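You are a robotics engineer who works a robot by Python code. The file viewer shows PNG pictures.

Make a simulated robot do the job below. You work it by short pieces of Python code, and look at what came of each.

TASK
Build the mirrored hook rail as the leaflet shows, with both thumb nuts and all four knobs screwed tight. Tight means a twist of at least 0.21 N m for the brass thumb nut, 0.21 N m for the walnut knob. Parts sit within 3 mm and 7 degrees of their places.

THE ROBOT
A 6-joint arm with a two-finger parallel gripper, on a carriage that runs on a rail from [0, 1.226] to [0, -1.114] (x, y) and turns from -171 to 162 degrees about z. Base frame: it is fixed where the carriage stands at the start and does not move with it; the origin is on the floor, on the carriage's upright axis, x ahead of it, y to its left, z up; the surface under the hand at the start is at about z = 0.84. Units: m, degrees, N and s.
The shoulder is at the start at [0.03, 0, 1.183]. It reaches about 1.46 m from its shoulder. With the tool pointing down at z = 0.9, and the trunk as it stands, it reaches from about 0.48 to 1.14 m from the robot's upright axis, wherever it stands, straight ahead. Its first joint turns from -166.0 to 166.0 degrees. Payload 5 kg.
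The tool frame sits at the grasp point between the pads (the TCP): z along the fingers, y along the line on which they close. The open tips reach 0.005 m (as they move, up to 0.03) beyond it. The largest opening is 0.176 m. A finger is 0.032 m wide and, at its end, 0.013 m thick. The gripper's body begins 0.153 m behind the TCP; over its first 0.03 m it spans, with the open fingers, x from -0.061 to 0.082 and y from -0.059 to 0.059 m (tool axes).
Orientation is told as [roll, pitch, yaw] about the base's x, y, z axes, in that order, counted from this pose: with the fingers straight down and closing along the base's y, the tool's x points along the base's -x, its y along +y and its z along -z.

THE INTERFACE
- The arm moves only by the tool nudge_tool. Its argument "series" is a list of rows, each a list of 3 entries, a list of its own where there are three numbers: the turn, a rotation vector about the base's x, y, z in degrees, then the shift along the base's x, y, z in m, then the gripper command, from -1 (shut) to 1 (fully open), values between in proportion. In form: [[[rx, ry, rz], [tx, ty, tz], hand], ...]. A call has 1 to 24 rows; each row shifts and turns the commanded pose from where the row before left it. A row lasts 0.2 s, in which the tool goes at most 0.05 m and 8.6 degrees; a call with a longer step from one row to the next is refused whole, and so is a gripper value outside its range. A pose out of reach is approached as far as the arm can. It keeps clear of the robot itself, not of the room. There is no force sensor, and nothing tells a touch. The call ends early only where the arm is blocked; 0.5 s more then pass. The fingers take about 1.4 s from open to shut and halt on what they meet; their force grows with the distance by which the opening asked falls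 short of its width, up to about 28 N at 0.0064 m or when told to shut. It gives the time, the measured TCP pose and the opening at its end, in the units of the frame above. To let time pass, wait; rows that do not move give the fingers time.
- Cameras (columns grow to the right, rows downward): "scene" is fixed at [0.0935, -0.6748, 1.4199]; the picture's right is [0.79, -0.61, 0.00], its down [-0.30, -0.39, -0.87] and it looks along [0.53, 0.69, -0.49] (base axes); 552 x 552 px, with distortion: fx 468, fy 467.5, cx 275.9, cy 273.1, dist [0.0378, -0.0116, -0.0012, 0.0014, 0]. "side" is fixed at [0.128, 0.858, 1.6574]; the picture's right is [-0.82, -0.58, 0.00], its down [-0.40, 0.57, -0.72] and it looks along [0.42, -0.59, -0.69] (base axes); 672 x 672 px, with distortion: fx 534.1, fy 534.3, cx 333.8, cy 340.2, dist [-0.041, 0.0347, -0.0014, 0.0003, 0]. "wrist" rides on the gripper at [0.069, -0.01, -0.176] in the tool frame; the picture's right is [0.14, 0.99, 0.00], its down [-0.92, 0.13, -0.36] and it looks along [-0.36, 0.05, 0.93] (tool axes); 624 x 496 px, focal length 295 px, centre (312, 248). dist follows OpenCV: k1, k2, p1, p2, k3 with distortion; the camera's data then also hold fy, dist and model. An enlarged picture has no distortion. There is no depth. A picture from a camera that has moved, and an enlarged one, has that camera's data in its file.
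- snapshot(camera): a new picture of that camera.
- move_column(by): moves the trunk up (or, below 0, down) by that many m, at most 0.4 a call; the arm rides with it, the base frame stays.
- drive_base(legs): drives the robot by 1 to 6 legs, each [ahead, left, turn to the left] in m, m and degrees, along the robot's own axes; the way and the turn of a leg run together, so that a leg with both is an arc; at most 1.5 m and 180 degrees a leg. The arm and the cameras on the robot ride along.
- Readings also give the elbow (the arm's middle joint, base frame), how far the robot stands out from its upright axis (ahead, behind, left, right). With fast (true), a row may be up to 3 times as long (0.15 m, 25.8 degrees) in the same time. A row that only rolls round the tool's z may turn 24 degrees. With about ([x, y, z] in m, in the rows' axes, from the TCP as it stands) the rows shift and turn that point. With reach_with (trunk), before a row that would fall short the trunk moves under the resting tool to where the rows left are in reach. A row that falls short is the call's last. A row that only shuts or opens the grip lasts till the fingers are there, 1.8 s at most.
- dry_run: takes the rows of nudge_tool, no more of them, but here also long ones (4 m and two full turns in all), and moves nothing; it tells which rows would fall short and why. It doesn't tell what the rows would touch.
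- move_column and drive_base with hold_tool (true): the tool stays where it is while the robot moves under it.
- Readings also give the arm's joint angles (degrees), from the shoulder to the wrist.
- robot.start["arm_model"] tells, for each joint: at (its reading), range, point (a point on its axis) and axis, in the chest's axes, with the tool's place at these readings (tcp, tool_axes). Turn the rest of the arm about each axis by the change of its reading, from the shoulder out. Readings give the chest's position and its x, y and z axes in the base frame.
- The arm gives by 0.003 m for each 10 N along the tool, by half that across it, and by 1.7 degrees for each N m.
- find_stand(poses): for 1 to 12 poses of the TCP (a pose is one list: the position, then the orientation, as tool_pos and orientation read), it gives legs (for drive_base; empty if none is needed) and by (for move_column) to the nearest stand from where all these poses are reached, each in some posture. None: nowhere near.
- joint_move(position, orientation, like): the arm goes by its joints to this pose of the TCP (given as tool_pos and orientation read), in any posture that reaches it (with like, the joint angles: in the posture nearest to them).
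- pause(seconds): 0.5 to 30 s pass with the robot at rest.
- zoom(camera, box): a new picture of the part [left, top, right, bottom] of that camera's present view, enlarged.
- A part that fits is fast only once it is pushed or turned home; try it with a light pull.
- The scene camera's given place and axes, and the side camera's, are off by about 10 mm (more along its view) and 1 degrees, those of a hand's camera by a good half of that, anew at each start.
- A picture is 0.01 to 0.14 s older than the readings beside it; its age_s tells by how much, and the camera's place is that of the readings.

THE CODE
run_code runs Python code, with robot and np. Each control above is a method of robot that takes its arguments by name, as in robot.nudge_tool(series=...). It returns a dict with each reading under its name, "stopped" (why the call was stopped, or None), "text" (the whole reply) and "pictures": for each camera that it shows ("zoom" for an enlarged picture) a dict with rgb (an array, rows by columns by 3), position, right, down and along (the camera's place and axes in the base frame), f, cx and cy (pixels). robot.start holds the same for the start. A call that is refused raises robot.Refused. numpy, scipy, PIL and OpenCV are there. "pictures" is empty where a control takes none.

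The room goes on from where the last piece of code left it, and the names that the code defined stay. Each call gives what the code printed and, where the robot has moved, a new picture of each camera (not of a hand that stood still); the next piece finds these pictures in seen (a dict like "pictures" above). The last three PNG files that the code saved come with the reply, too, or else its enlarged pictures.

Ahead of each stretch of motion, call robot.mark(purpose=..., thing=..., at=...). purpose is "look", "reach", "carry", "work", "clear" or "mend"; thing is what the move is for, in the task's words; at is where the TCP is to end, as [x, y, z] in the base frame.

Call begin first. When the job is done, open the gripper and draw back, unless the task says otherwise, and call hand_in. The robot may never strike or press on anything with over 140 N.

Request:
begin()

```text
The code runs in /workdir/runs/start0.
time_s: 0.0
tool_pos: [0.7686, -0.096, 1.1591]
orientation: [0.0, 0.0, 0.0]
grip_width: 0.1761
joint angles: [7.4, 27.6, 0.0, 99.1, 0.0, 53.3, -7.4]
elbow: [0.3676, -0.0426, 1.7379]
trunk travel left (down, up): [-0.15, 0.2]
robot x, y, heading: [-0.0018, 0.0026, 0.0]
stands out: [0.83, 0.247, 1.457, 1.344]
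chest position: [-0.0011, -0.0001, 1.182]
chest axes: [[1.0, 0.0, 0.0], [0.0, 1.0, 0.0], [0.0, 0.0, 1.0]]
at 0 s; pictures: scene, wrist, side
```

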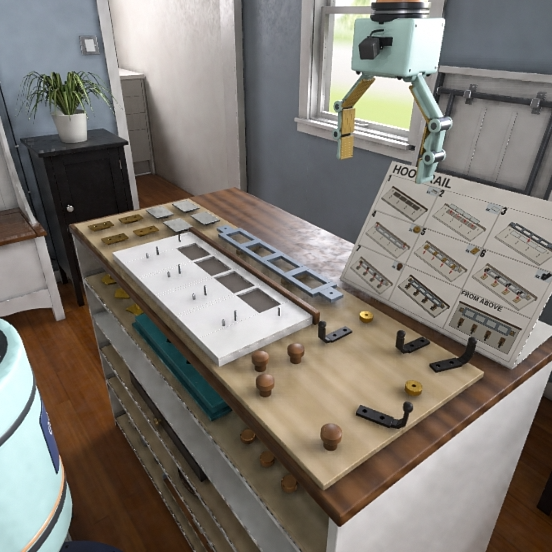

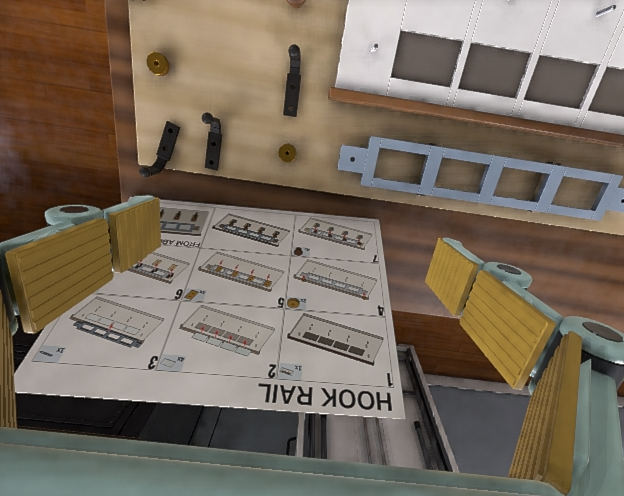

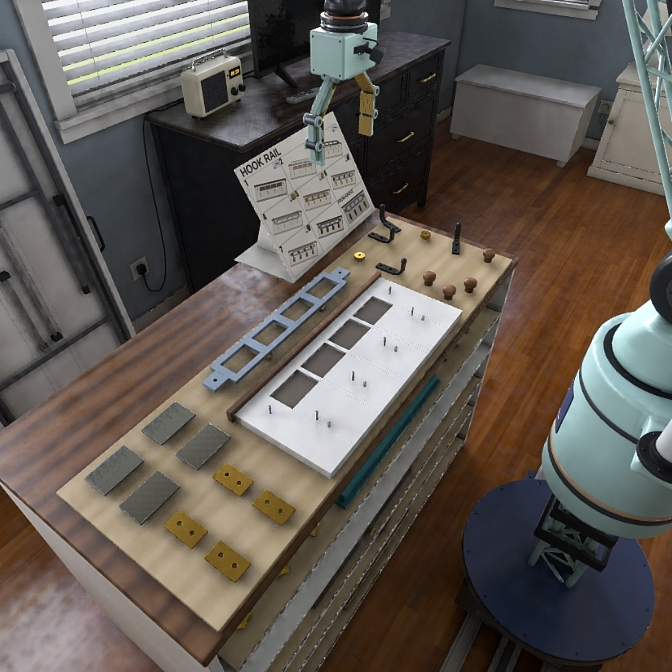

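```python
from PIL import Image
import cv2, json
print(robot.start.keys())
print(robot.start['arm_model'])
for k,v in robot.start['pictures'].items():
    print(k,{a:(b if a!='rgb' else b.shape) for a,b in v.items()})
def save(p,name):
    Image.fromarray(p['rgb']).save(name)
r=robot.zoom(camera='scene',box=[335,150,555,370]) if False else robot.zoom(camera='scene',box=[332,150,552,370])
print(r['text'])
print({a:(b if a!='rgb' else b.shape) for a,b in r['pictures']['zoom'].items()})
save(r['pictures']['zoom'],'a.png')
r=robot.zoom(camera='wrist',box=[10,190,410,430])
Image.fromarray(r['pictures']['zoom']['rgb'][::-1,::-1]).save('b.png')
```

```text
dict_keys(['stopped', 'text', 'time_s', 'tool_pos', 'orientation', 'grip_width', 'joint angles', 'elbow', 'trunk travel left (down, up)', 'robot x, y, heading', 'stands out', 'chest position', 'chest axes', 'pictures', 'arm_model'])
{'at': [7.37, 27.6, 0.0, 99.09, -0.01, 53.31, -7.37], 'range': [[-164.0, 164.0], [-84.0, 118.0], [0.0, 0.0], [2.0, 147.0], [-164.0, 164.0], [-115.0, 115.0], [-172.0, 172.0]], 'point': [[0.03, 0.0, -0.178], [0.03, 0.0, 0.0], [0.1196, -0.0116, 0.1727], [0.3681, -0.0437, 0.5548], [0.5144, -0.0627, 0.501], [0.7688, -0.0956, 0.3098], [0.7688, -0.0956, 0.2398]], 'axis': [[0.0, 0.0, -1.0], [0.1283, 0.9917, 0.0], [0.0, 0.0, 0.0], [0.1283, 0.9917, 0.0], [0.7953, -0.1029, -0.5975], [0.1282, 0.9917, -0.0001], [0.0, -0.0001, -1.0]], 'slides': [False, False, False, False, False, False, False], 'tcp': [0.7688, -0.0956, -0.0232], 'tool_axes': [[-1.0, 0.0, 0.0], [0.0, 1.0, -0.0001], [0.0, -0.0001, -1.0]]}
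scene {'position': array([ 0.0935, -0.6748,  1.4199]), 'right': array([ 0.7921, -0.6103,  0.    ]), 'down': array([-0.3001, -0.3895, -0.8708]), 'along': array([ 0.5315,  0.6898, -0.4917]), 'f': 468.0, 'cx': 275.9, 'cy': 273.1, 'fy': 467.5, 'dist': array([ 0.0378, -0.0116, -0.0012,  0.0014,  0.    ]), 'model': 'radial', 'age_s': 0.061, 'rgb': (552, 552, 3)}
wrist {'position': array([ 0.6993, -0.1044,  1.336 ]), 'right': array([-0.1391,  0.9903, -0.0015]), 'down': array([0.9223, 0.1301, 0.3639]), 'along': array([ 0.3606,  0.0492, -0.9314]), 'f': 295.4, 'cx': 312.0, 'cy': 248.0, 'age_s': 0.039, 'rgb': (496, 624, 3)}
side {'position': array([0.128 , 0.858 , 1.6574]), 'right': array([-0.8166, -0.5772,  0.    ]), 'down': array([-0.4006,  0.5667, -0.72  ]), 'along': array([ 0.4156, -0.588 , -0.6939]), 'f': 534.1, 'cx': 333.8, 'cy': 340.2, 'fy': 534.3, 'dist': array([-0.041 ,  0.0347, -0.0014,  0.0003,  0.    ]), 'model': 'radial', 'age_s': 0.113, 'rgb': (672, 672, 3)}
2.51 times; it has an f, cx and cy of its own
{'position': array([ 0.0935, -0.6748,  1.4199]), 'right': array([ 0.7921, -0.6103,  0.    ]), 'down': array([-0.3001, -0.3895, -0.8708]), 'along': array([ 0.5315,  0.6898, -0.4917]), 'f': 1176.9, 'cx': -136.7, 'cy': 308.5, 'age_s': 0.061, 'rgb': (552, 552, 3)}
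at 0 s; pictures: a.png, b.png
```

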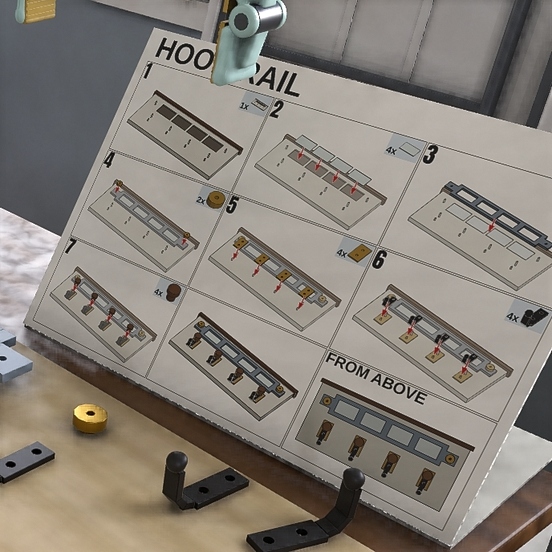

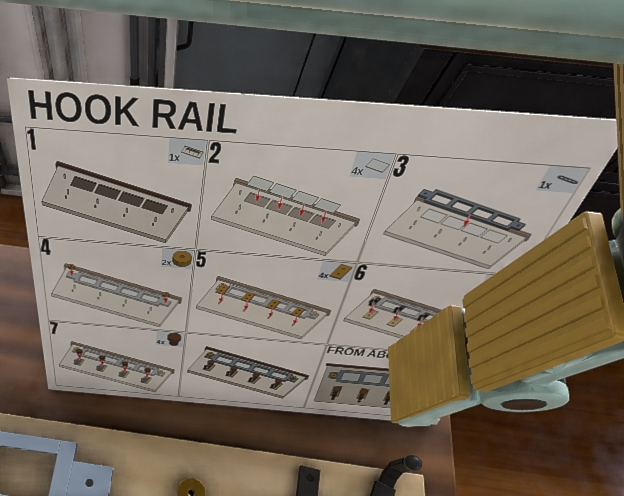

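```python
def Z(cam,box,name=None,flip=False):
    p=robot.zoom(camera=cam,box=[int(b) for b in box])['pictures']['zoom']
    if name:
        Image.fromarray(p['rgb'][::-1,::-1] if flip else p['rgb']).save(name)
    return p
Z('scene',[450,280,542,372],'a.png')
Z('scene',[460,230,552,322],'b.png')
Z('scene',[398,220,490,312],'c.png')
```

```text
at 0 s; pictures: a.png, b.png, c.png
```

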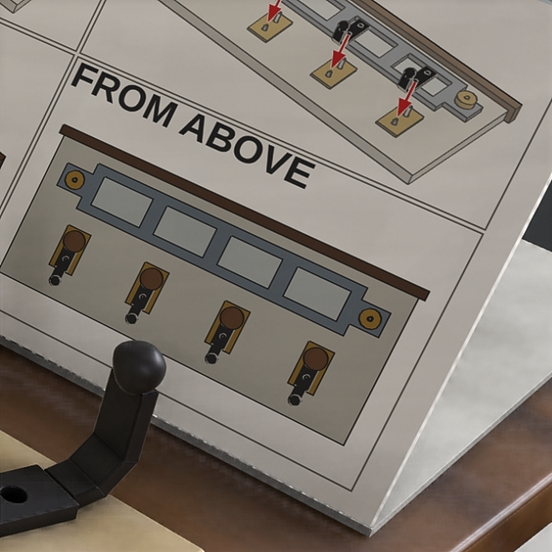

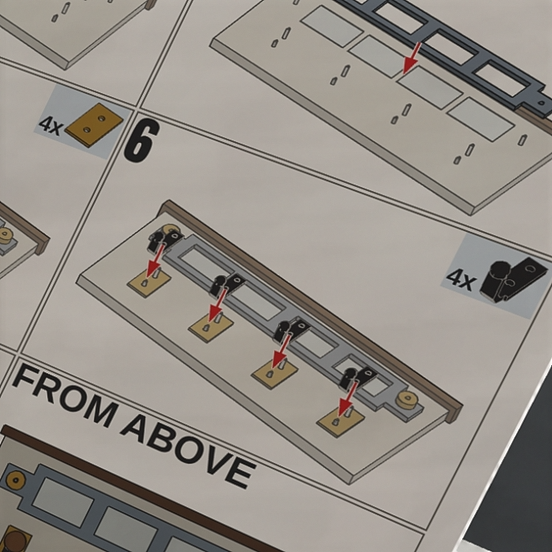

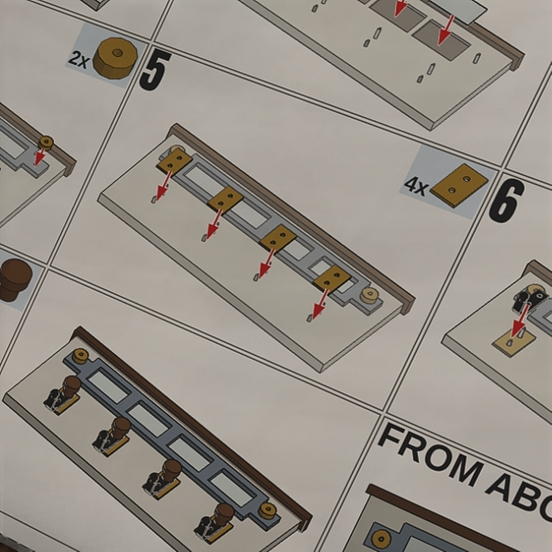

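```python
Z('wrist',[170,295,290,385],'a.png',True)
Z('wrist',[55,285,180,375],'b.png',True)
Z('scene',[345,200,445,300],'c.png')
```

```text
at 0 s; pictures: a.png, b.png, c.png
```

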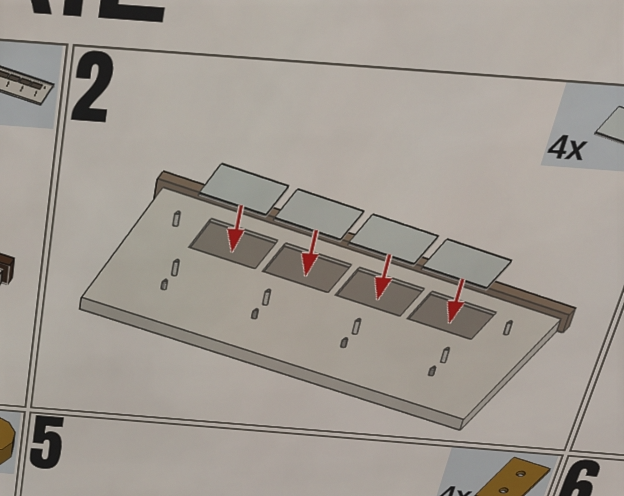

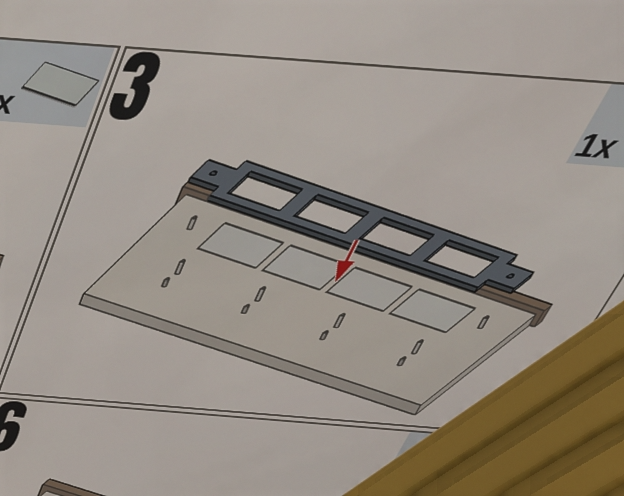

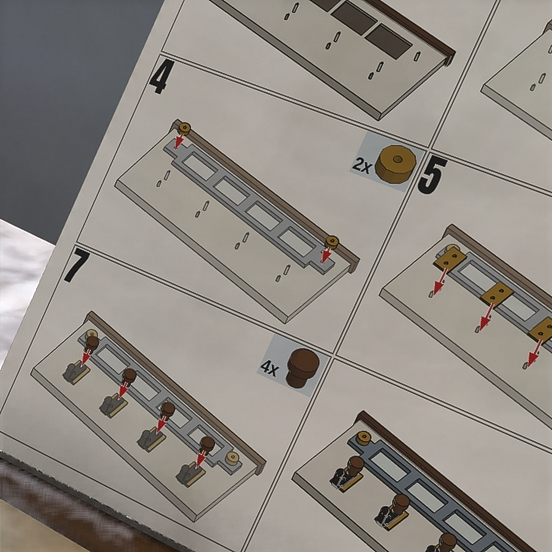

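```python
Z('side',[50,390,310,650],'a.png')
Z('side',[200,250,480,530],'b.png')
Z('scene',[240,290,490,540],'c.png')
```

```text
at 0 s; pictures: a.png, b.png, c.png
```

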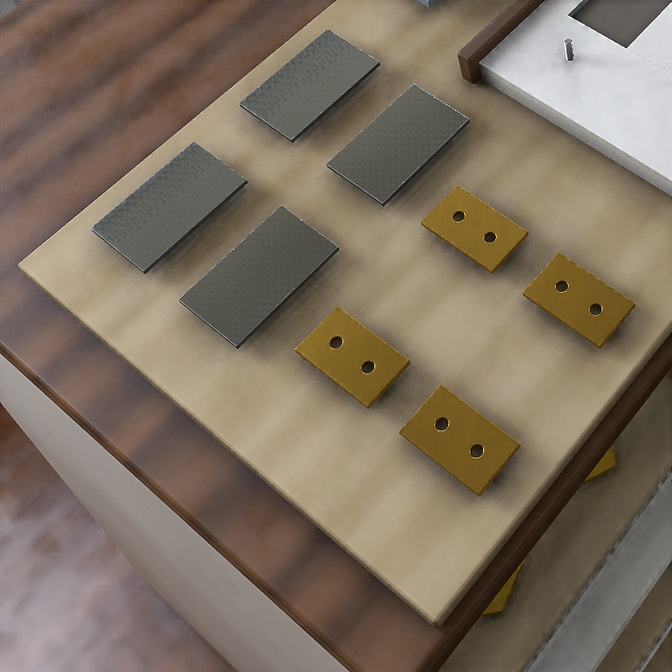

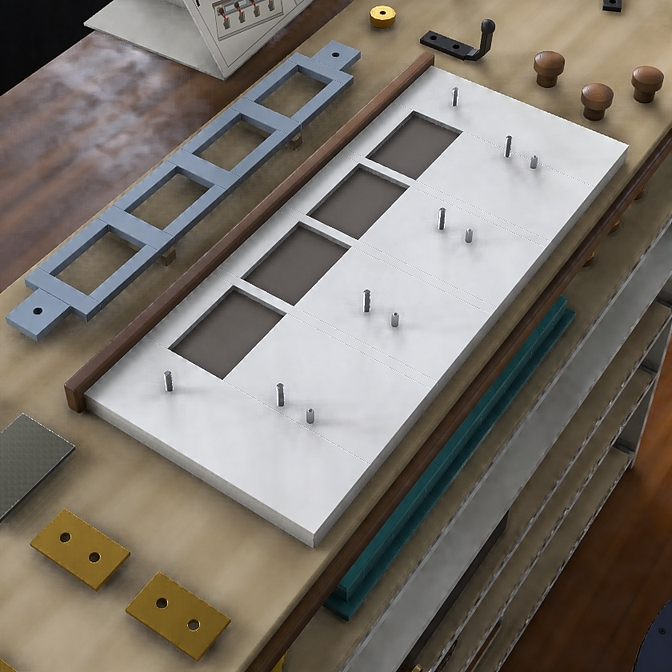

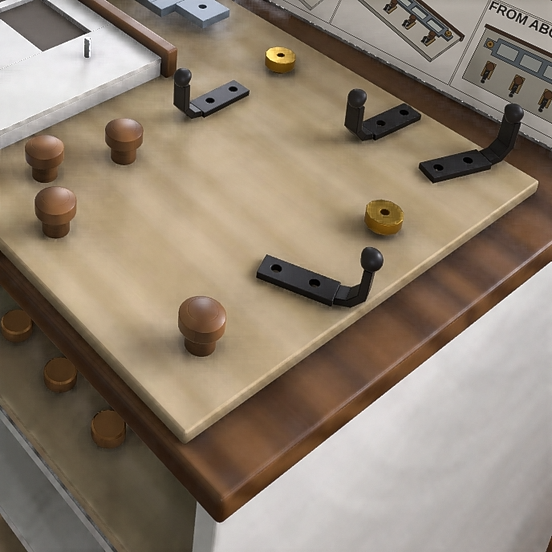

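```python
Z('scene',[70,170,240,340],'a.png')
Z('scene',[170,200,350,380],'b.png')
Z('wrist',[320,0,624,240],'c.png')
```

```text
at 0 s; pictures: a.png, b.png, c.png
```

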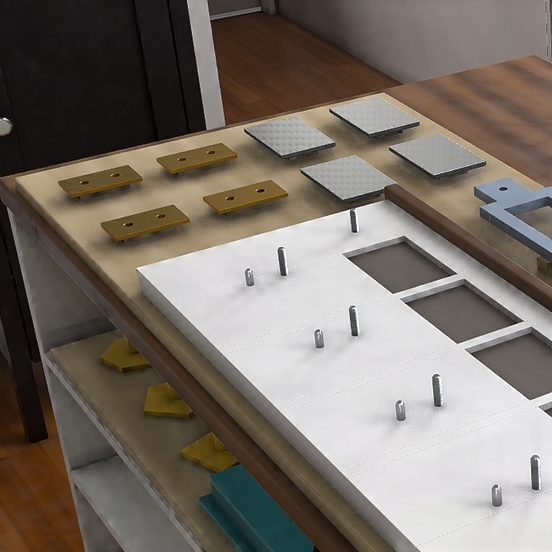

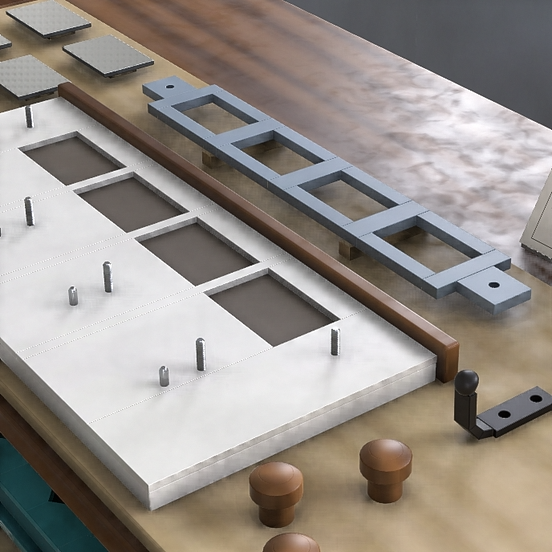

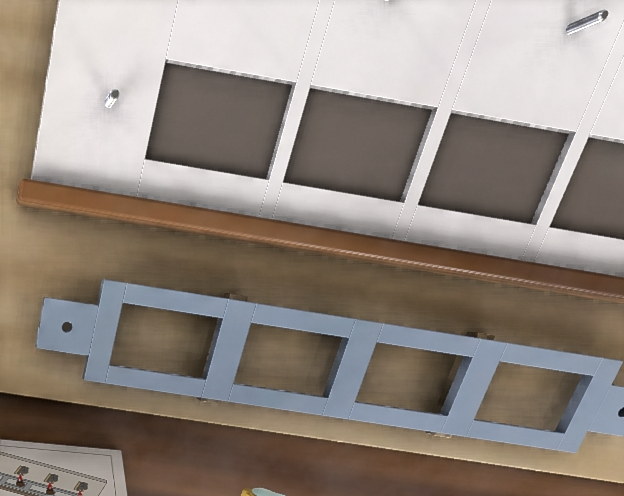

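```python
import time, pickle, os
from scipy.spatial.transform import Rotation as Rot
SZ={'scene':(552,552),'side':(672,672),'wrist':(624,496)}
BASE={k:{a:b for a,b in v.items()} for k,v in robot.start['pictures'].items()}
def mosaic(cam,box,S=4):
    """undistorted hi-res picture, f = S*f0"""
    W,H=SZ[cam]; tw,th=W//S,H//S
    f0=BASE[cam]['f']; cx0,cy0=BASE[cam]['cx'],BASE[cam]['cy']
    l,t,r,b=box
    f=f0*S; cx=(cx0-l)*S; cy=(cy0-t)*S
    out=np.zeros((int((b-t)*S),int((r-l)*S),3),np.float32); wt=np.zeros(out.shape[:2],np.float32)
    nx=max(1,int(np.ceil((r-l-tw)/(tw-12)))+1); ny=max(1,int(np.ceil((b-t-th)/(th-12)))+1)
    for y in np.linspace(t,max(t,b-th),ny):
        for x in np.linspace(l,max(l,r-tw),nx):
            x0=int(min(max(0,x),W-tw)); y0=int(min(max(0,y),H-th))
            p=robot.zoom(camera=cam,box=[x0,y0,x0+tw,y0+th])['pictures']['zoom']
            s=f/p['f']
            M=np.array([[s,0,cx-s*p['cx']],[0,s,cy-s*p['cy']]])
            h,w=p['rgb'].shape[:2]
            wy=np.minimum(np.arange(h),np.arange(h)[::-1])[:,None]; wx=np.minimum(np.arange(w),np.arange(w)[::-1])[None,:]
            ww=np.clip(np.minimum(wx,wy),0,15).astype(np.float32)**2
            a=cv2.warpAffine(p['rgb'].astype(np.float32),M,out.shape[1::-1],flags=cv2.INTER_LINEAR)
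            m=cv2.warpAffine(ww,M,out.shape[1::-1],flags=cv2.INTER_LINEAR)
            out+=a*m[...,None]; wt+=m
    out/=np.maximum(wt,1e-6)[...,None]
    return dict(rgb=np.clip(out+.5,0,255).astype(np.uint8),f=f,cx=cx,cy=cy,position=p['position'],right=p['right'],down=p['down'],along=p['along'],cam=cam)
t0=time.time()
V={}
V['sc0']=mosaic('scene',[60,170,500,500],5); print(time.time()-t0)
V['sd0']=mosaic('side',[50,190,530,640],5); print(time.time()-t0)
V['w0']=mosaic('wrist',[0,0,624,496],4); print(time.time()-t0)
V['w0']['pos']=np.array(robot.start['tool_pos']); V['w0']['ori']=np.array(robot.start['orientation'])
print(V['w0']['pos'],V['w0']['ori'],V['w0']['position'],V['w0']['right'],V['w0']['down'],V['w0']['along'])
save(V['sc0'],'a.png');save(V['sd0'],'b.png');save(V['w0'],'c.png')
print(os.getcwd())
```

```text
29.467128038406372
62.10452914237976
91.0559675693512
[ 0.7686 -0.096   1.1591] [0. 0. 0.] [ 0.6993 -0.1044  1.336 ] [-0.1391  0.9903 -0.0015] [0.9223 0.1301 0.3639] [ 0.3606  0.0492 -0.9314]
/workdir/runs/start0
at 0 s; pictures: none, as the robot has not moved
```

View /workdir/runs/start0/a.png

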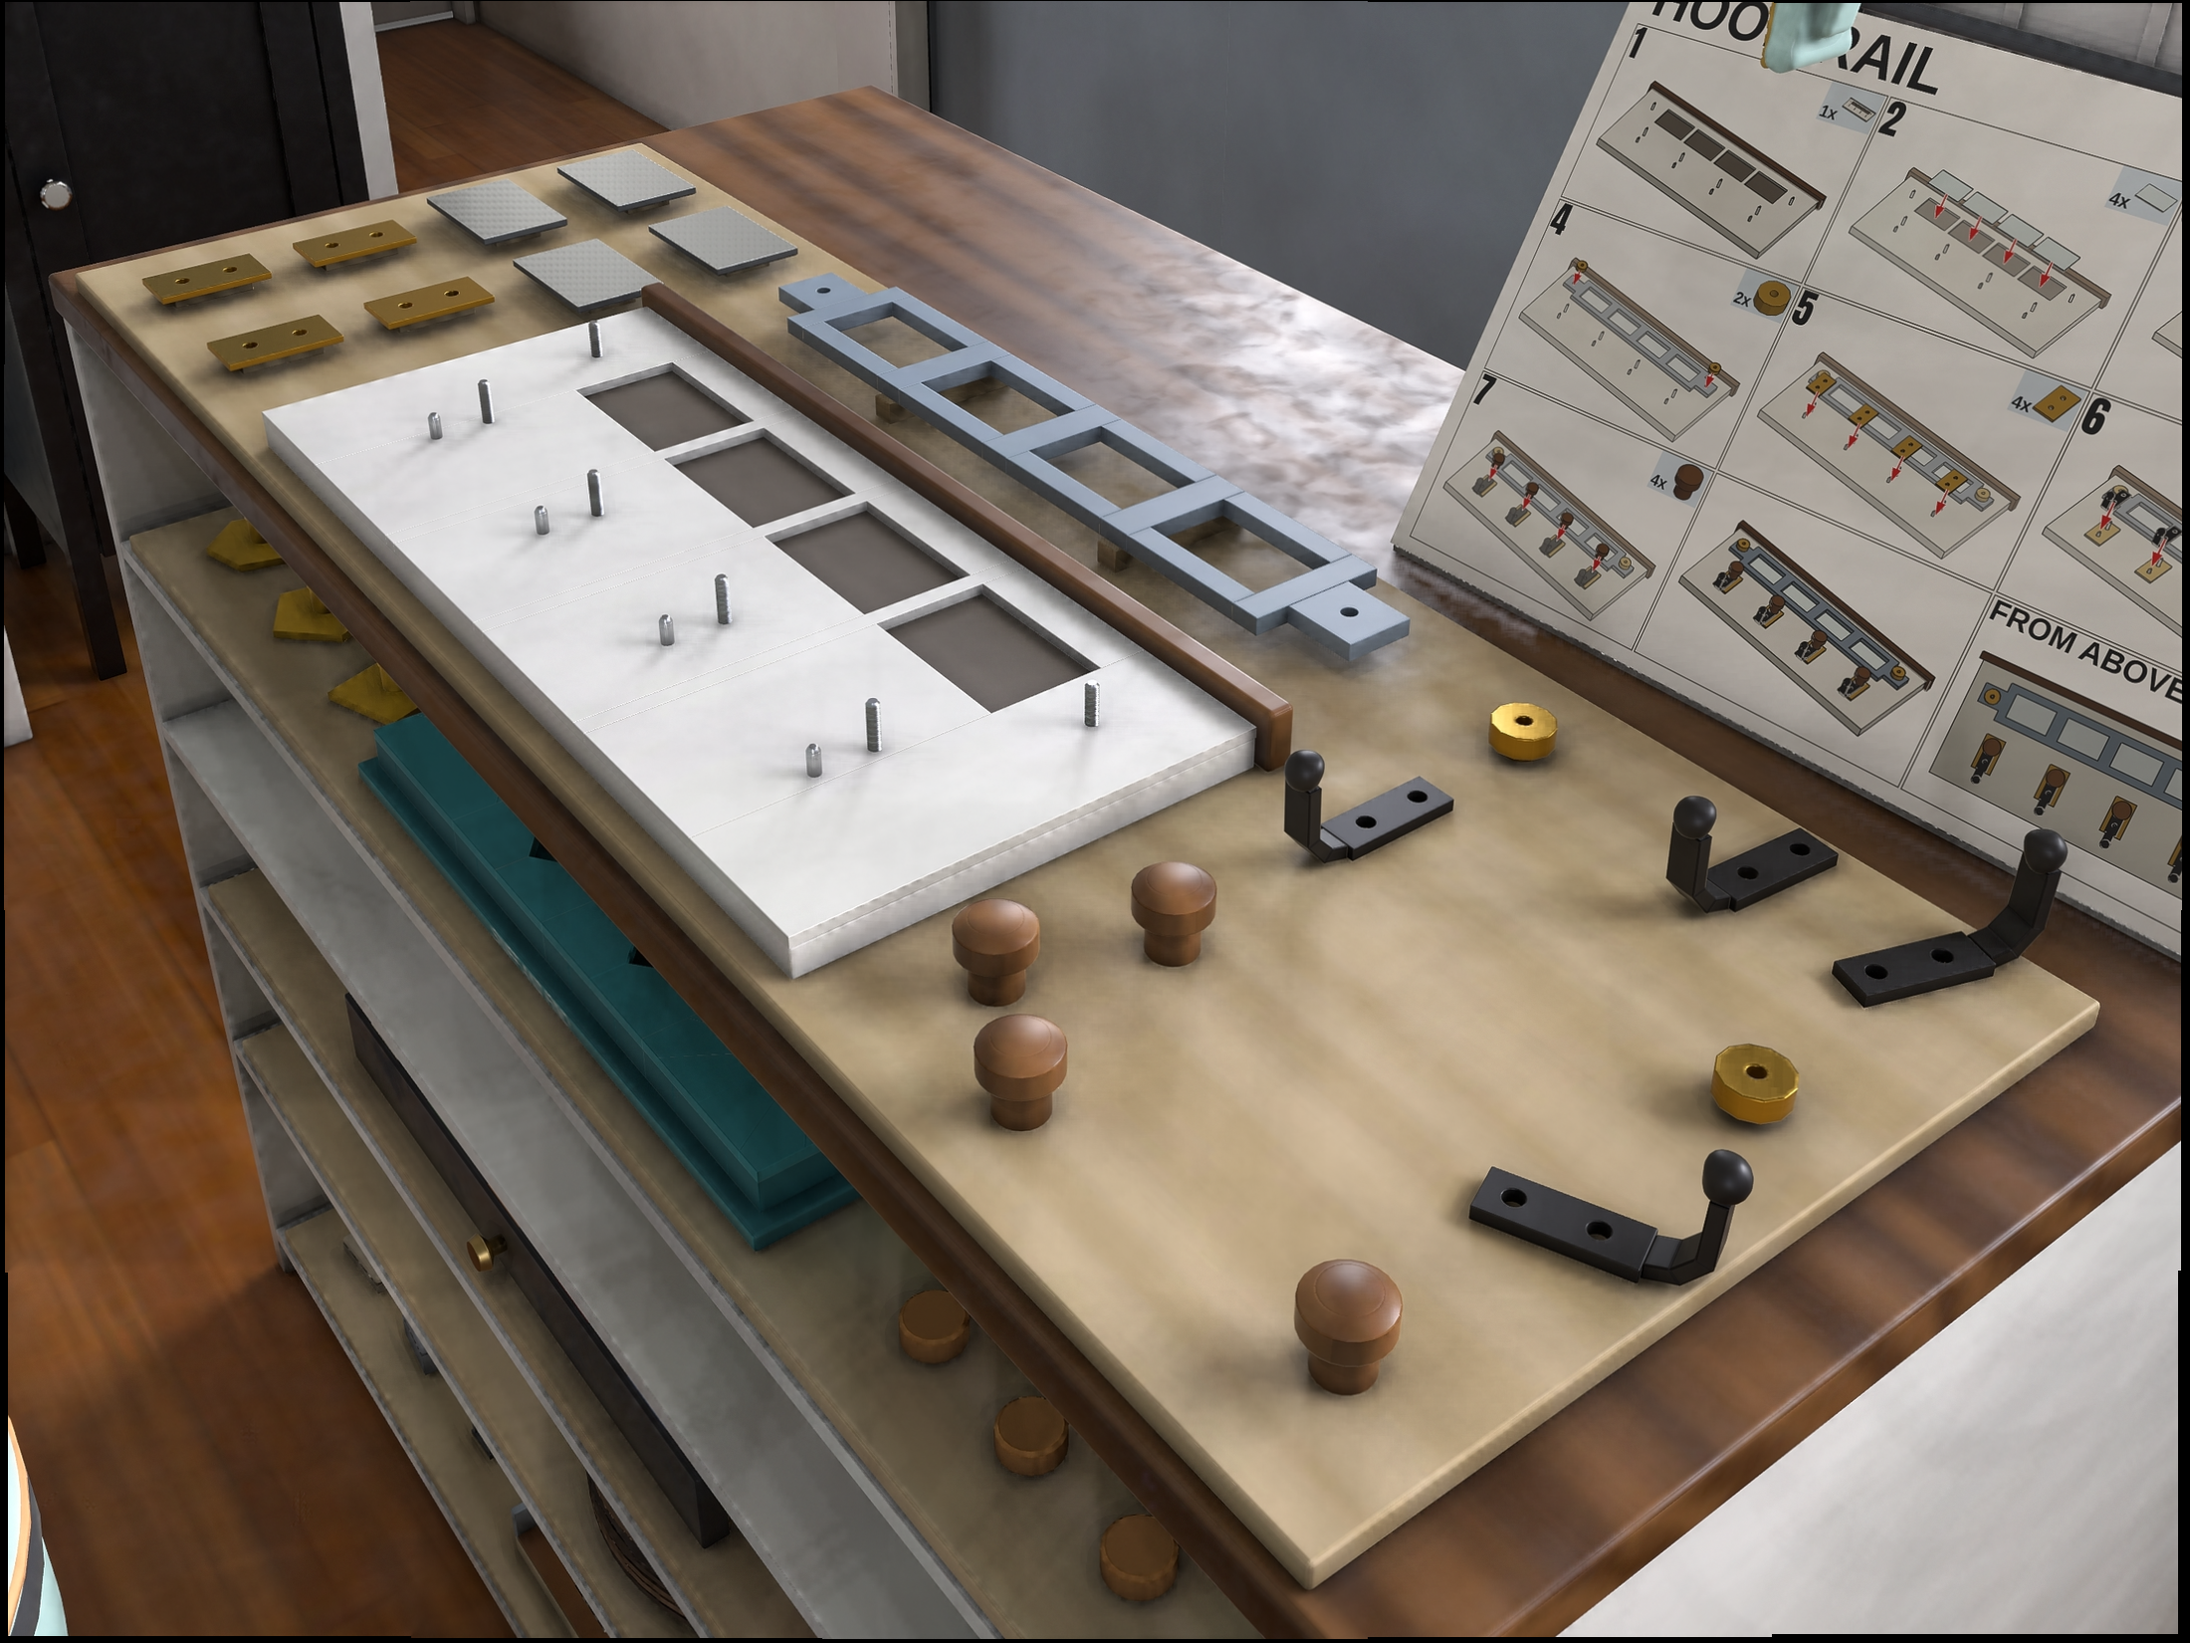

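View /workdir/runs/start0/b.png

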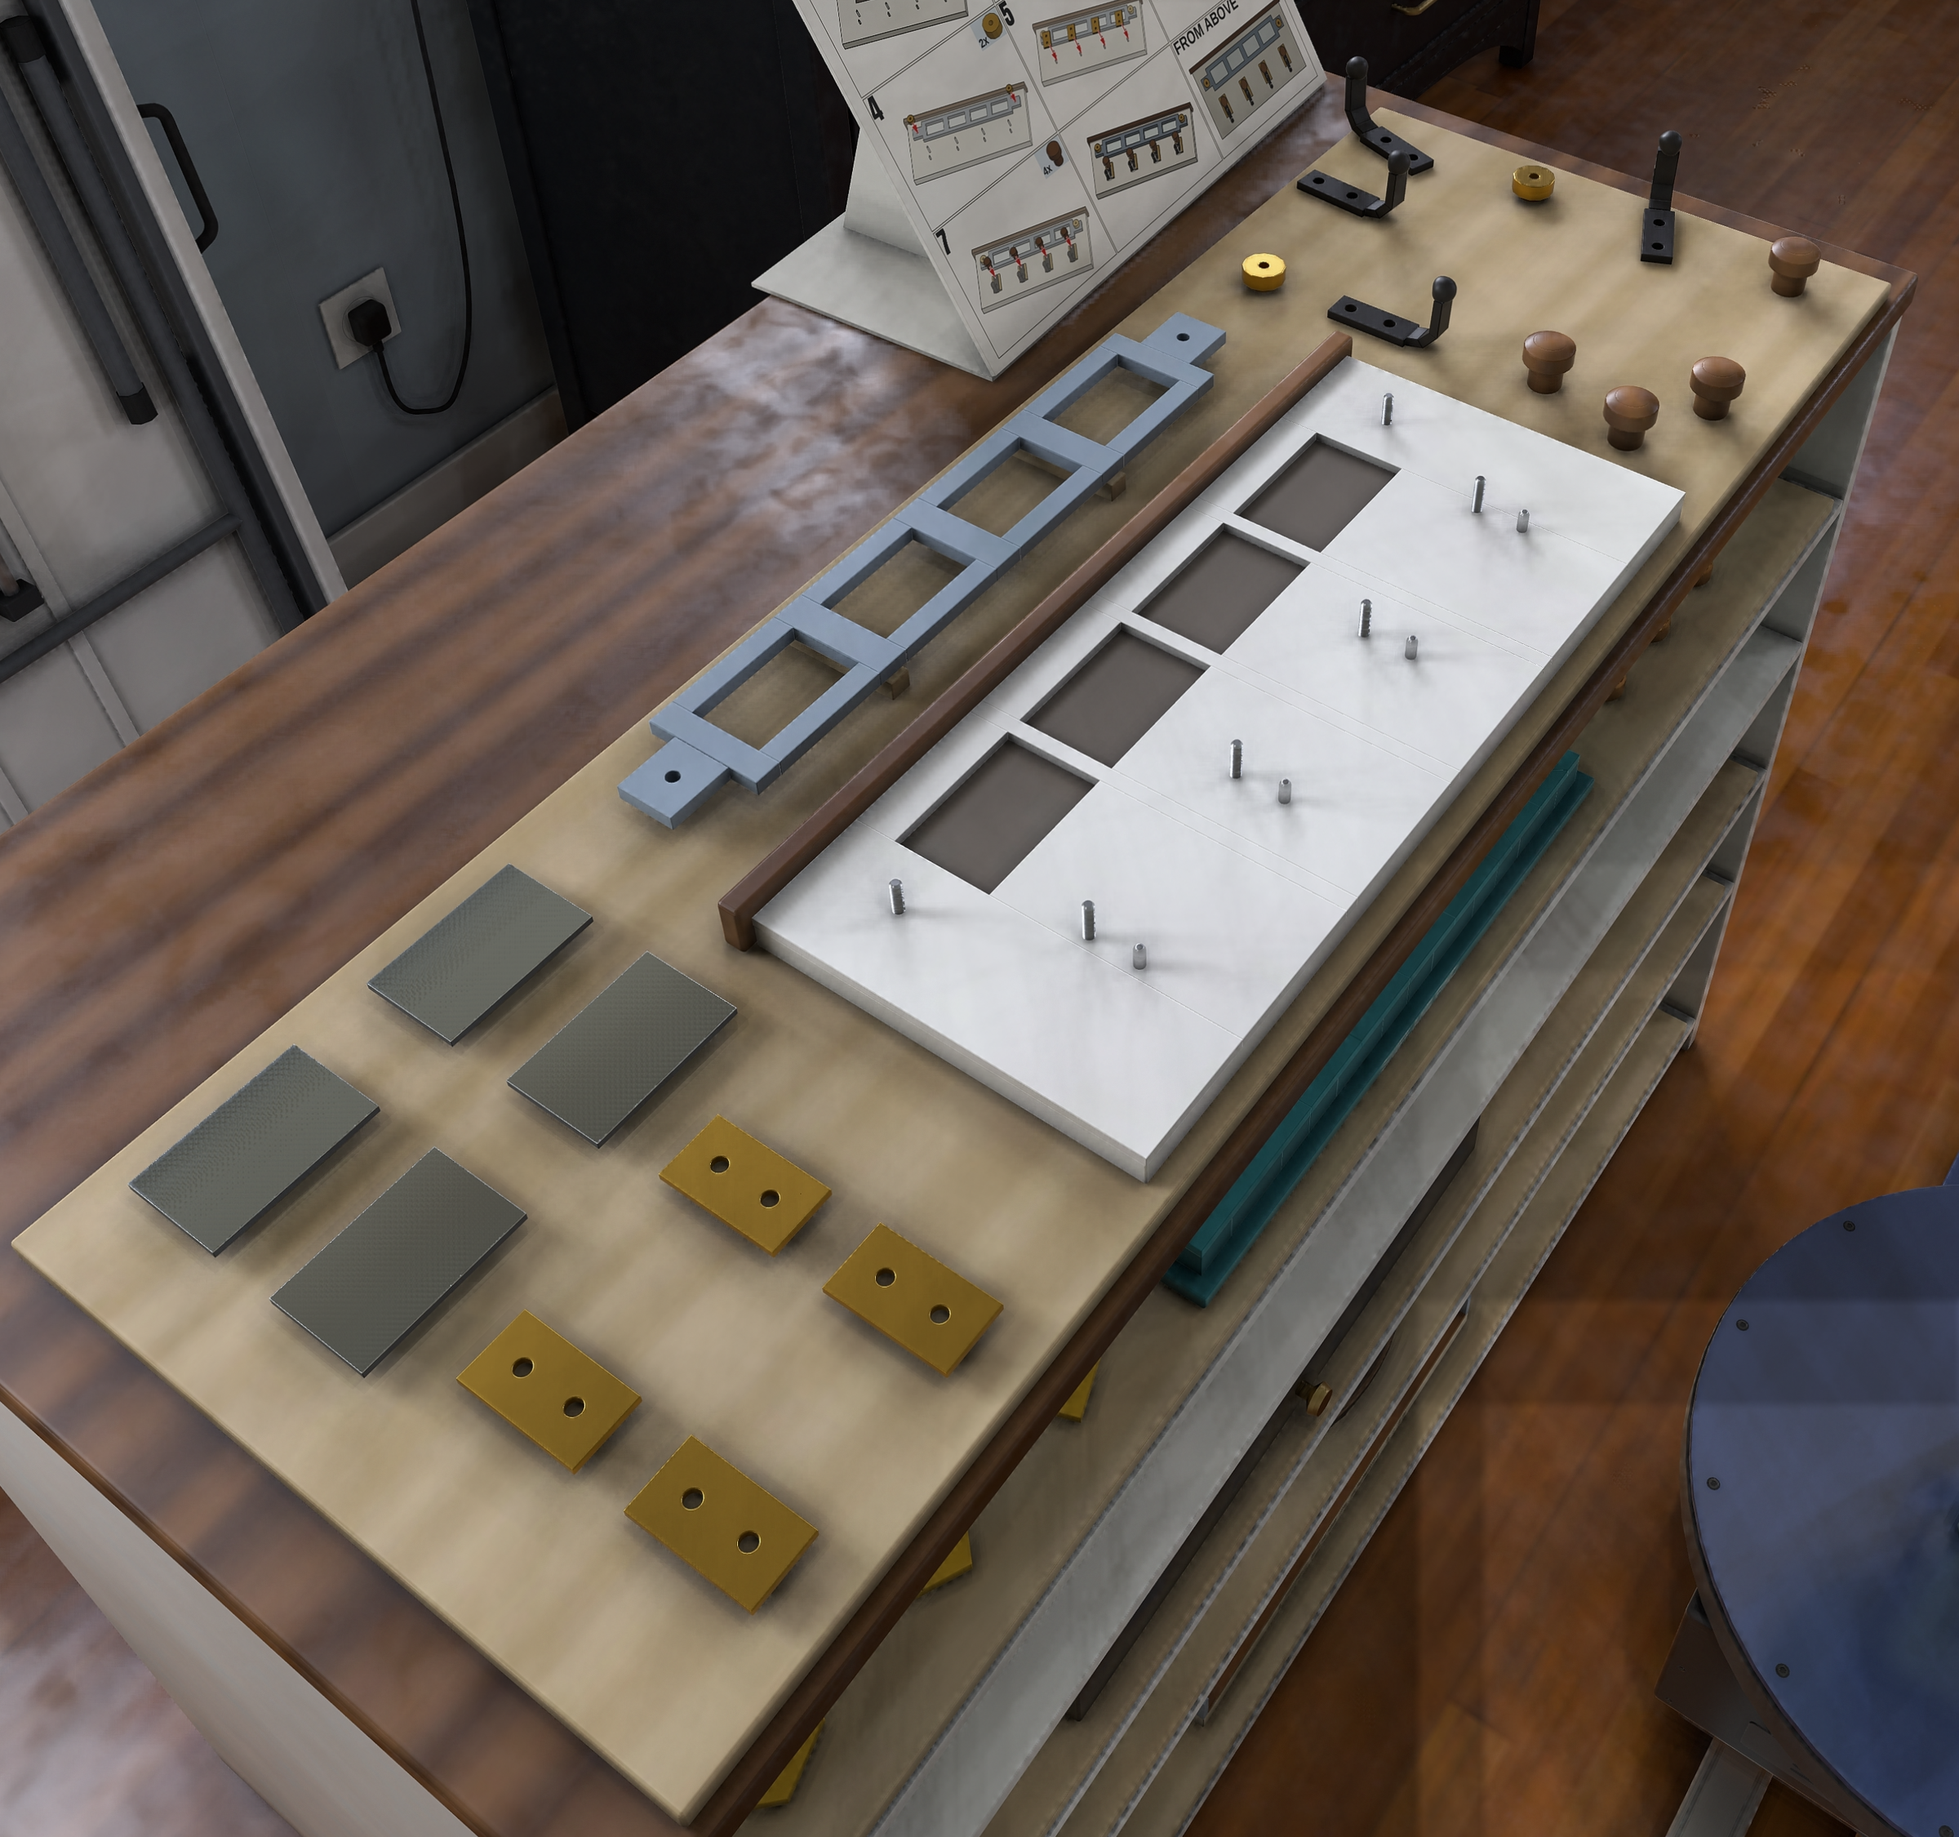

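View /workdir/runs/start0/c.png

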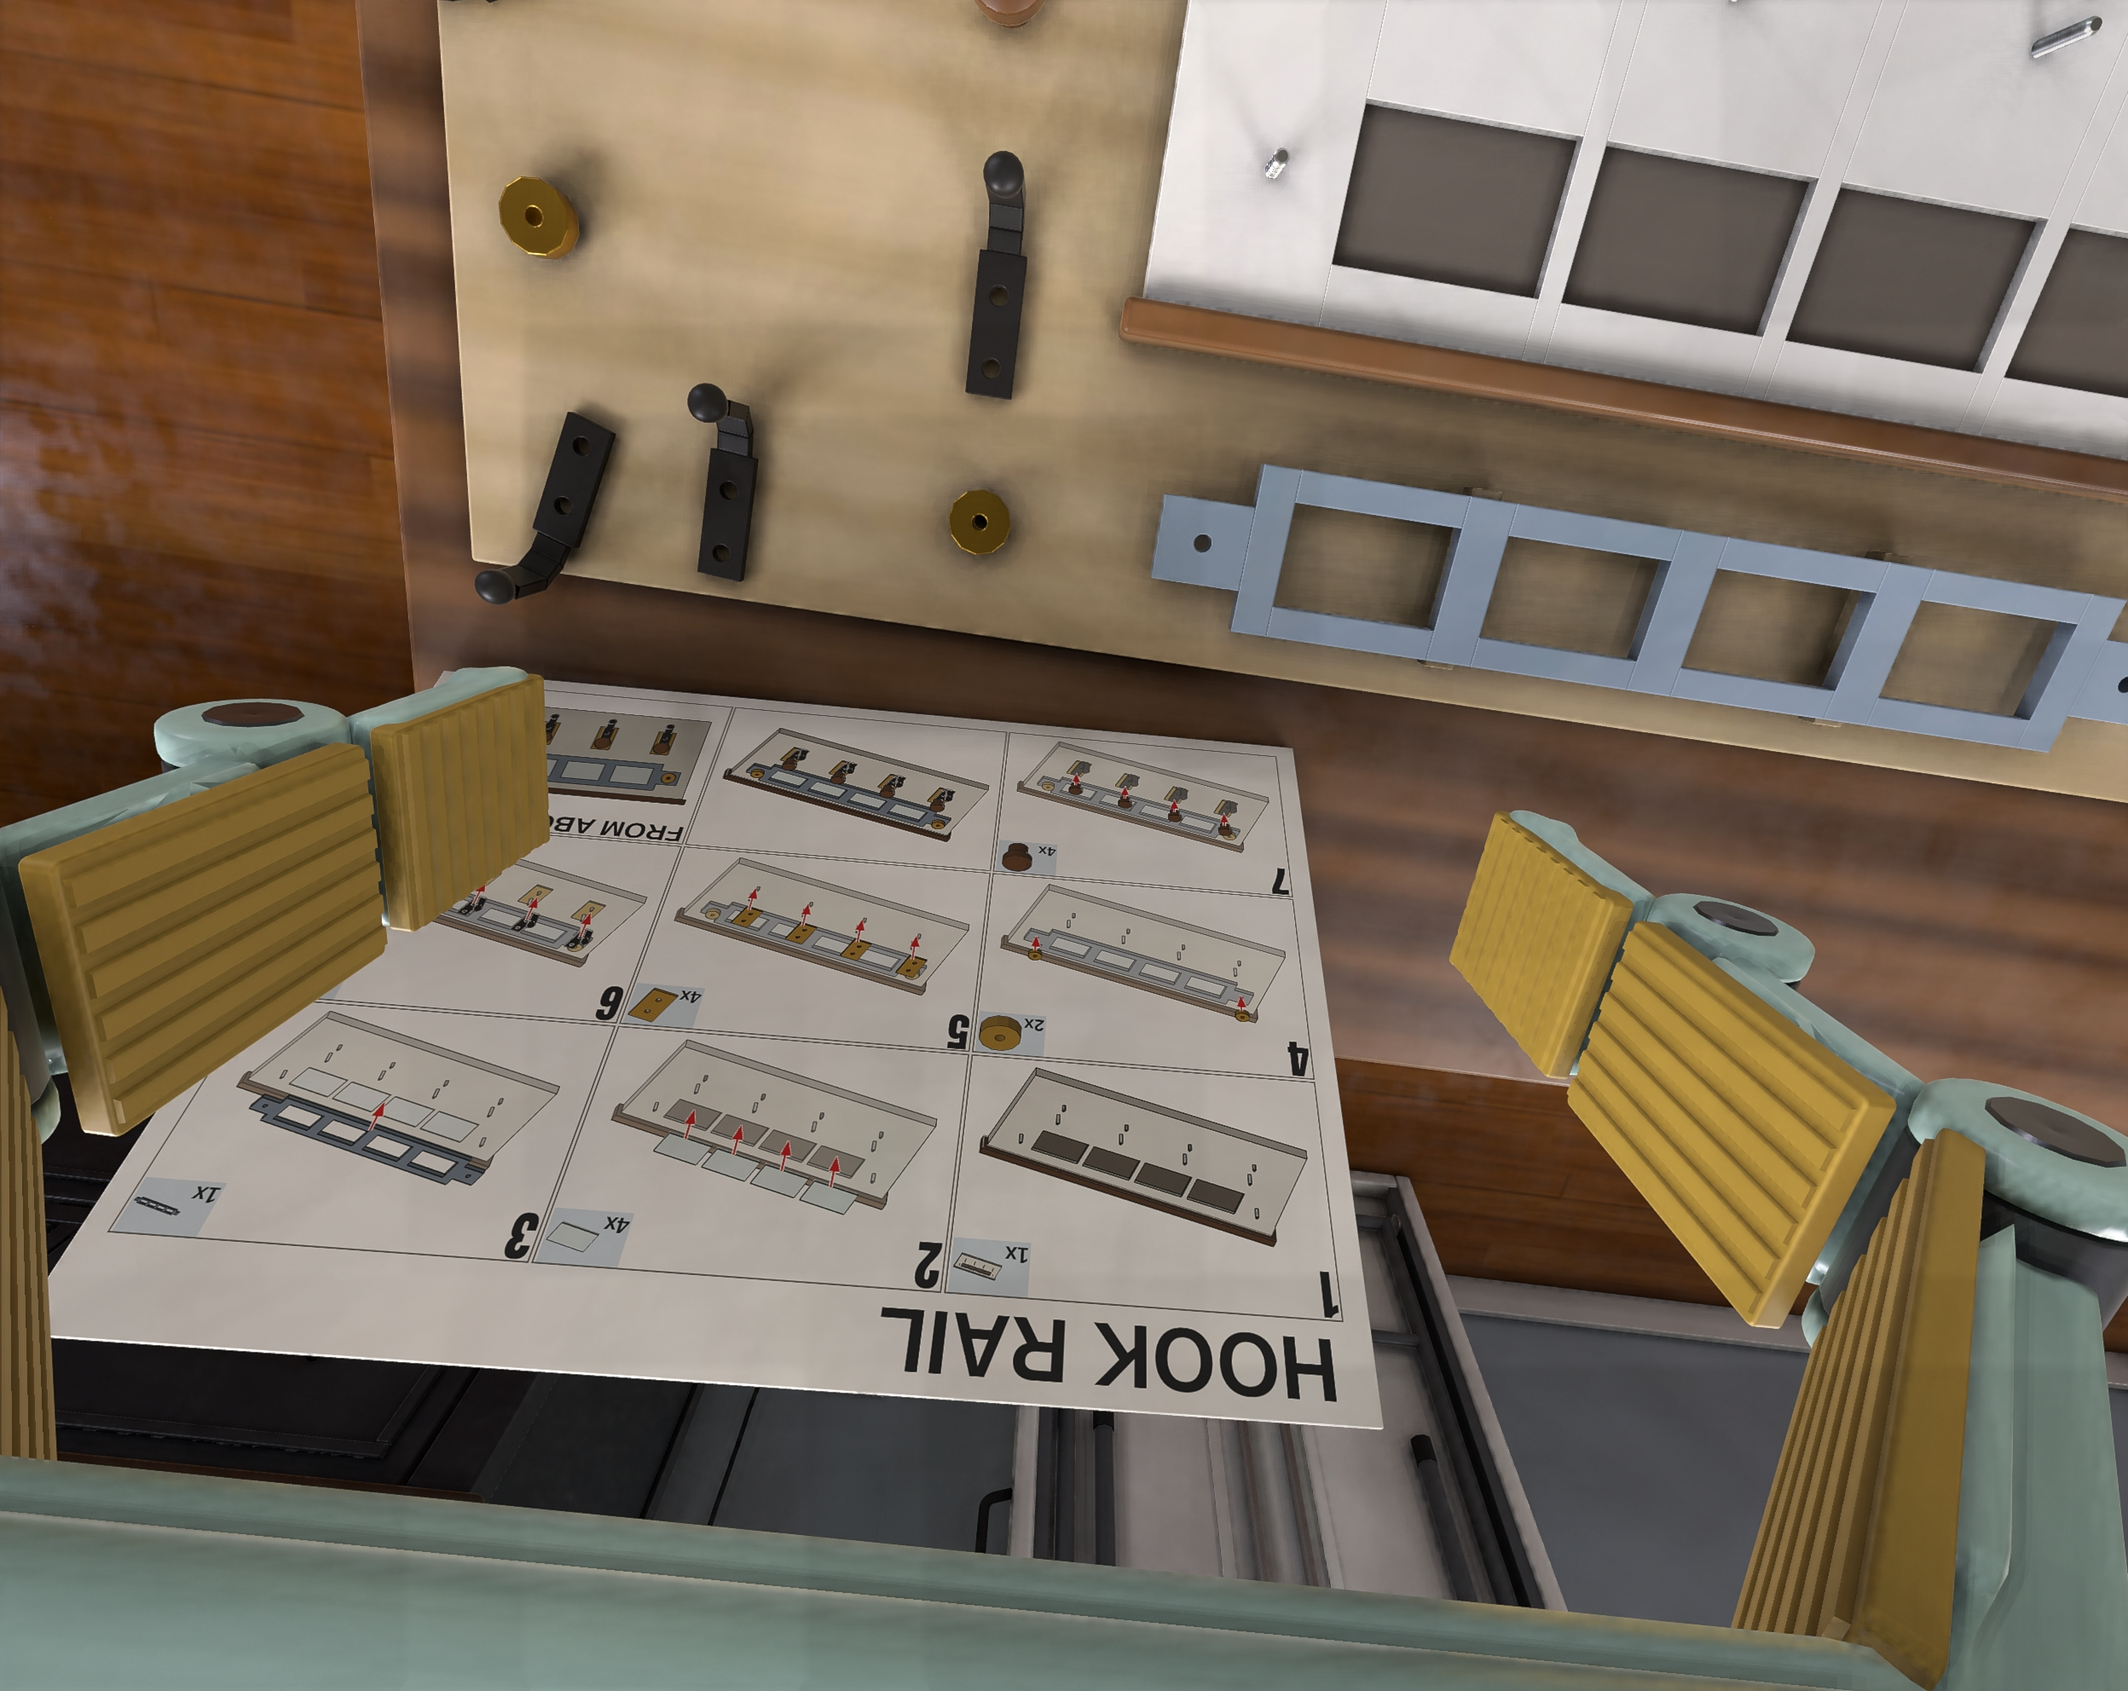

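```python
from scipy.ndimage import map_coordinates, gaussian_filter
from scipy.optimize import least_squares
np.set_printoptions(precision=4,suppress=True,linewidth=160)
def smooth(v,s=1.0):
    k='_sm%g'%s
    if k not in v: v[k]=cv2.GaussianBlur(v['rgb'].astype(np.float32),(0,0),s)
    return v[k]
def samp(im,pts):
    sh=pts.shape[:-1]
    p=pts.reshape(-1,2)
    return np.stack([map_coordinates(im[...,c],[p[:,1],p[:,0]],order=1,mode='nearest') for c in range(3)],-1).reshape(*sh,3)
def edge_line(v,a,b,w=3,t0=.12,t1=.88,pol=0):
    a=np.array(a,float);b=np.array(b,float);im=smooth(v)
    d=(b-a);L=np.linalg.norm(d);d/=L;n=np.array([-d[1],d[0]])
    ts=np.linspace(t0,t1,max(8,int(L/3)))*L; ss=np.arange(-w,w+.01,.25)
    P=a+ts[:,None,None]*d+ss[None,:,None]*n
    g=samp(im,P+.5*n)-samp(im,P-.5*n)
    G=np.linalg.norm(g,axis=-1) if pol==0 else np.maximum(0,pol*g.sum(-1))
    G=gaussian_filter(G,(1,0))
    s=ss[G.argmax(1)]
    m=np.ones(len(s),bool)
    for i in range(4):
        c=np.polyfit(ts[m],s[m],1); e=s-np.polyval(c,ts); m=np.abs(e)<=max(.35,2*np.median(np.abs(e)))
    return a+np.polyval(c,0)*n, b+np.polyval(c,L)*n
def inter(l1,l2):
    h=lambda p:np.array([p[0],p[1],1.])
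    x=np.cross(np.cross(h(l1[0]),h(l1[1])),np.cross(h(l2[0]),h(l2[1]))); return x[:2]/x[2]
def quad(v,cs,w=3,pol=0):
    n=len(cs); ls=[edge_line(v,cs[i],cs[(i+1)%n],w,pol=pol) for i in range(n)]
    return [inter(ls[i-1],ls[i]) for i in range(n)]
def montage(items,name,R=30,S=4,cols=6):
    """items: (view,(u,v),label)"""
    tiles=[]
    for v,p,lab in items:
        M=np.array([[S,0,R*S-S*p[0]],[0,S,R*S-S*p[1]]],float)
        t=cv2.warpAffine(v['rgb'],M,(2*R*S,2*R*S),flags=cv2.INTER_CUBIC).copy()
        c=R*S
        for a,b in [((c-14,c),(c-4,c)),((c+4,c),(c+14,c)),((c,c-14),(c,c-4)),((c,c+4),(c,c+14))]: cv2.line(t,a,b,(255,0,0),1)
        t[c,c]=(255,0,0)
        cv2.putText(t,lab,(3,14),0,.45,(0,255,0),1); t[0]=0;t[:,0]=0
        tiles.append(t)
    while len(tiles)%cols: tiles.append(np.zeros_like(tiles[0]))
    Image.fromarray(np.vstack([np.hstack(tiles[i:i+cols]) for i in range(0,len(tiles),cols)])).save(name)
OBS={k:{} for k in V}
CN=['pp','pm','mm','mp']
def addquad(vn,name,cs,sc=1,w=3,pol=0):
    cs=[(np.array(c,float)+.5)/sc-.5 for c in cs]
    q=quad(V[vn],cs,w,pol)
    for n,c,c0 in zip(CN,q,cs): OBS[vn][name+n]=c
    print(vn,name,np.round([np.linalg.norm(a-b) for a,b in zip(q,cs)],1))
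def addp(vn,d,sc=1):
    for n,c in d.items(): OBS[vn][n]=(np.array(c,float)+.5)/sc-.5
s1=1988/2400; s2=2156/2496
addquad('sc0','P1',[(675,364),(756,424),(660,455),(580,392)],w=2)
addquad('sc0','P2',[(766,430),(859,496),(759,530),(668,461)],w=2)
addquad('sc0','P3',[(869,504),(974,579),(871,617),(768,540)],w=2)
addquad('sc0','P4',[(987,587),(1106,671),(996,715),(882,629)],w=2)
addquad('sd0','P1',[(908,853),(1023,743),(1115,793),(1004,907)],s1)
addquad('sd0','P2',[(1035,730),(1139,632),(1229,676),(1128,779)],s1)
addquad('sd0','P3',[(1149,620),(1242,531),(1330,572),(1240,664)],s1)
addquad('sd0','P4',[(1252,521),(1336,439),(1422,476),(1340,560)],s1)
addquad('w0','P4',[(1558,302),(1350,268),(1385,100),(1604,139)],s2,w=2)
addquad('w0','P3',[(1785,341),(1582,307),(1628,144),(1842,181)],s2,w=2)
addquad('w0','P2',[(2008,378),(1809,345),(1866,186),(2074,222)],s2,w=2)
addp('sc0',dict(Bmp=(264,413),Bmm=(792,941),FHp=(827,292),FHm=(1355,615),N1=(1531,723),N2=(1765,1076),H1a=(1423,799),H1b=(1372,825),H2a=(1808,853),H2b=(1755,876),H3a=(1884,975),H3b=(1951,960),H4a=(1520,1202),H4b=(1606,1235),
  H1c=(1310,772),H2c=(1702,820),H3c=(2055,854),H4c=(1736,1181),
  B1a=(454,294),B1b=(407,305),B2a=(299,334),B2b=(251,346),B3a=(378,236),B3b=(333,246),B4a=(231,271),B4b=(184,282)))
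addp('sd0',dict(Bmp=(1163,1177),Bmm=(1710,499),FHp=(682,788),FHm=(1200,342),N1=(1283,269),N2=(1557,179),H1a=(1370,312),H1b=(1410,328),H2a=(1337,183),H2b=(1375,198),H3a=(1435,160),H3b=(1406,142),H4a=(1682,249),H4b=(1684,225),
  H1c=(1465,292),H2c=(1419,164),H3c=(1377,69),H4c=(1694,144),
  B1a=(730,1181),B1b=(781,1216),B2a=(898,1295),B2b=(954,1333),B3a=(530,1387),B3b=(582,1427),B4a=(703,1520),B4b=(760,1564)),s1)
addp('w0',dict(FHm=(1218,550),N1=(992,528),N2=(541,218),H1a=(1003,372),H1b=(1011,299),H2a=(730,561),H2b=(737,496),H3a=(588,451),H3b=(569,511),H1c=(1016,175),H2c=(716,408),H3c=(501,594)),s2)
for vn,fn in zip(['sc0','sd0','w0'],'abc'):
    montage([(V[vn],p,n) for n,p in OBS[vn].items()],fn+'.png',R=26,S=3,cols=7)
```

```text
sc0 P1 [0.6 2.2 2.6 2.3]
sc0 P2 [1.5 1.  2.8 1.2]
sc0 P3 [1.8 1.9 3.  2.2]
sc0 P4 [1.6 0.8 1.1 2.2]
sd0 P1 [0.9 2.  2.3 0.9]
sd0 P2 [1.5 3.2 1.5 0.6]
sd0 P3 [1.4 2.1 2.1 1.4]
sd0 P4 [1.8 1.2 1.2 1.1]
w0 P4 [0.9 1.6 1.3 0.9]
w0 P3 [0.7 1.2 1.7 0.8]
w0 P2 [0.5 1.3 1.5 1.1]
at 0 s; pictures: a.png, b.png, c.png
```

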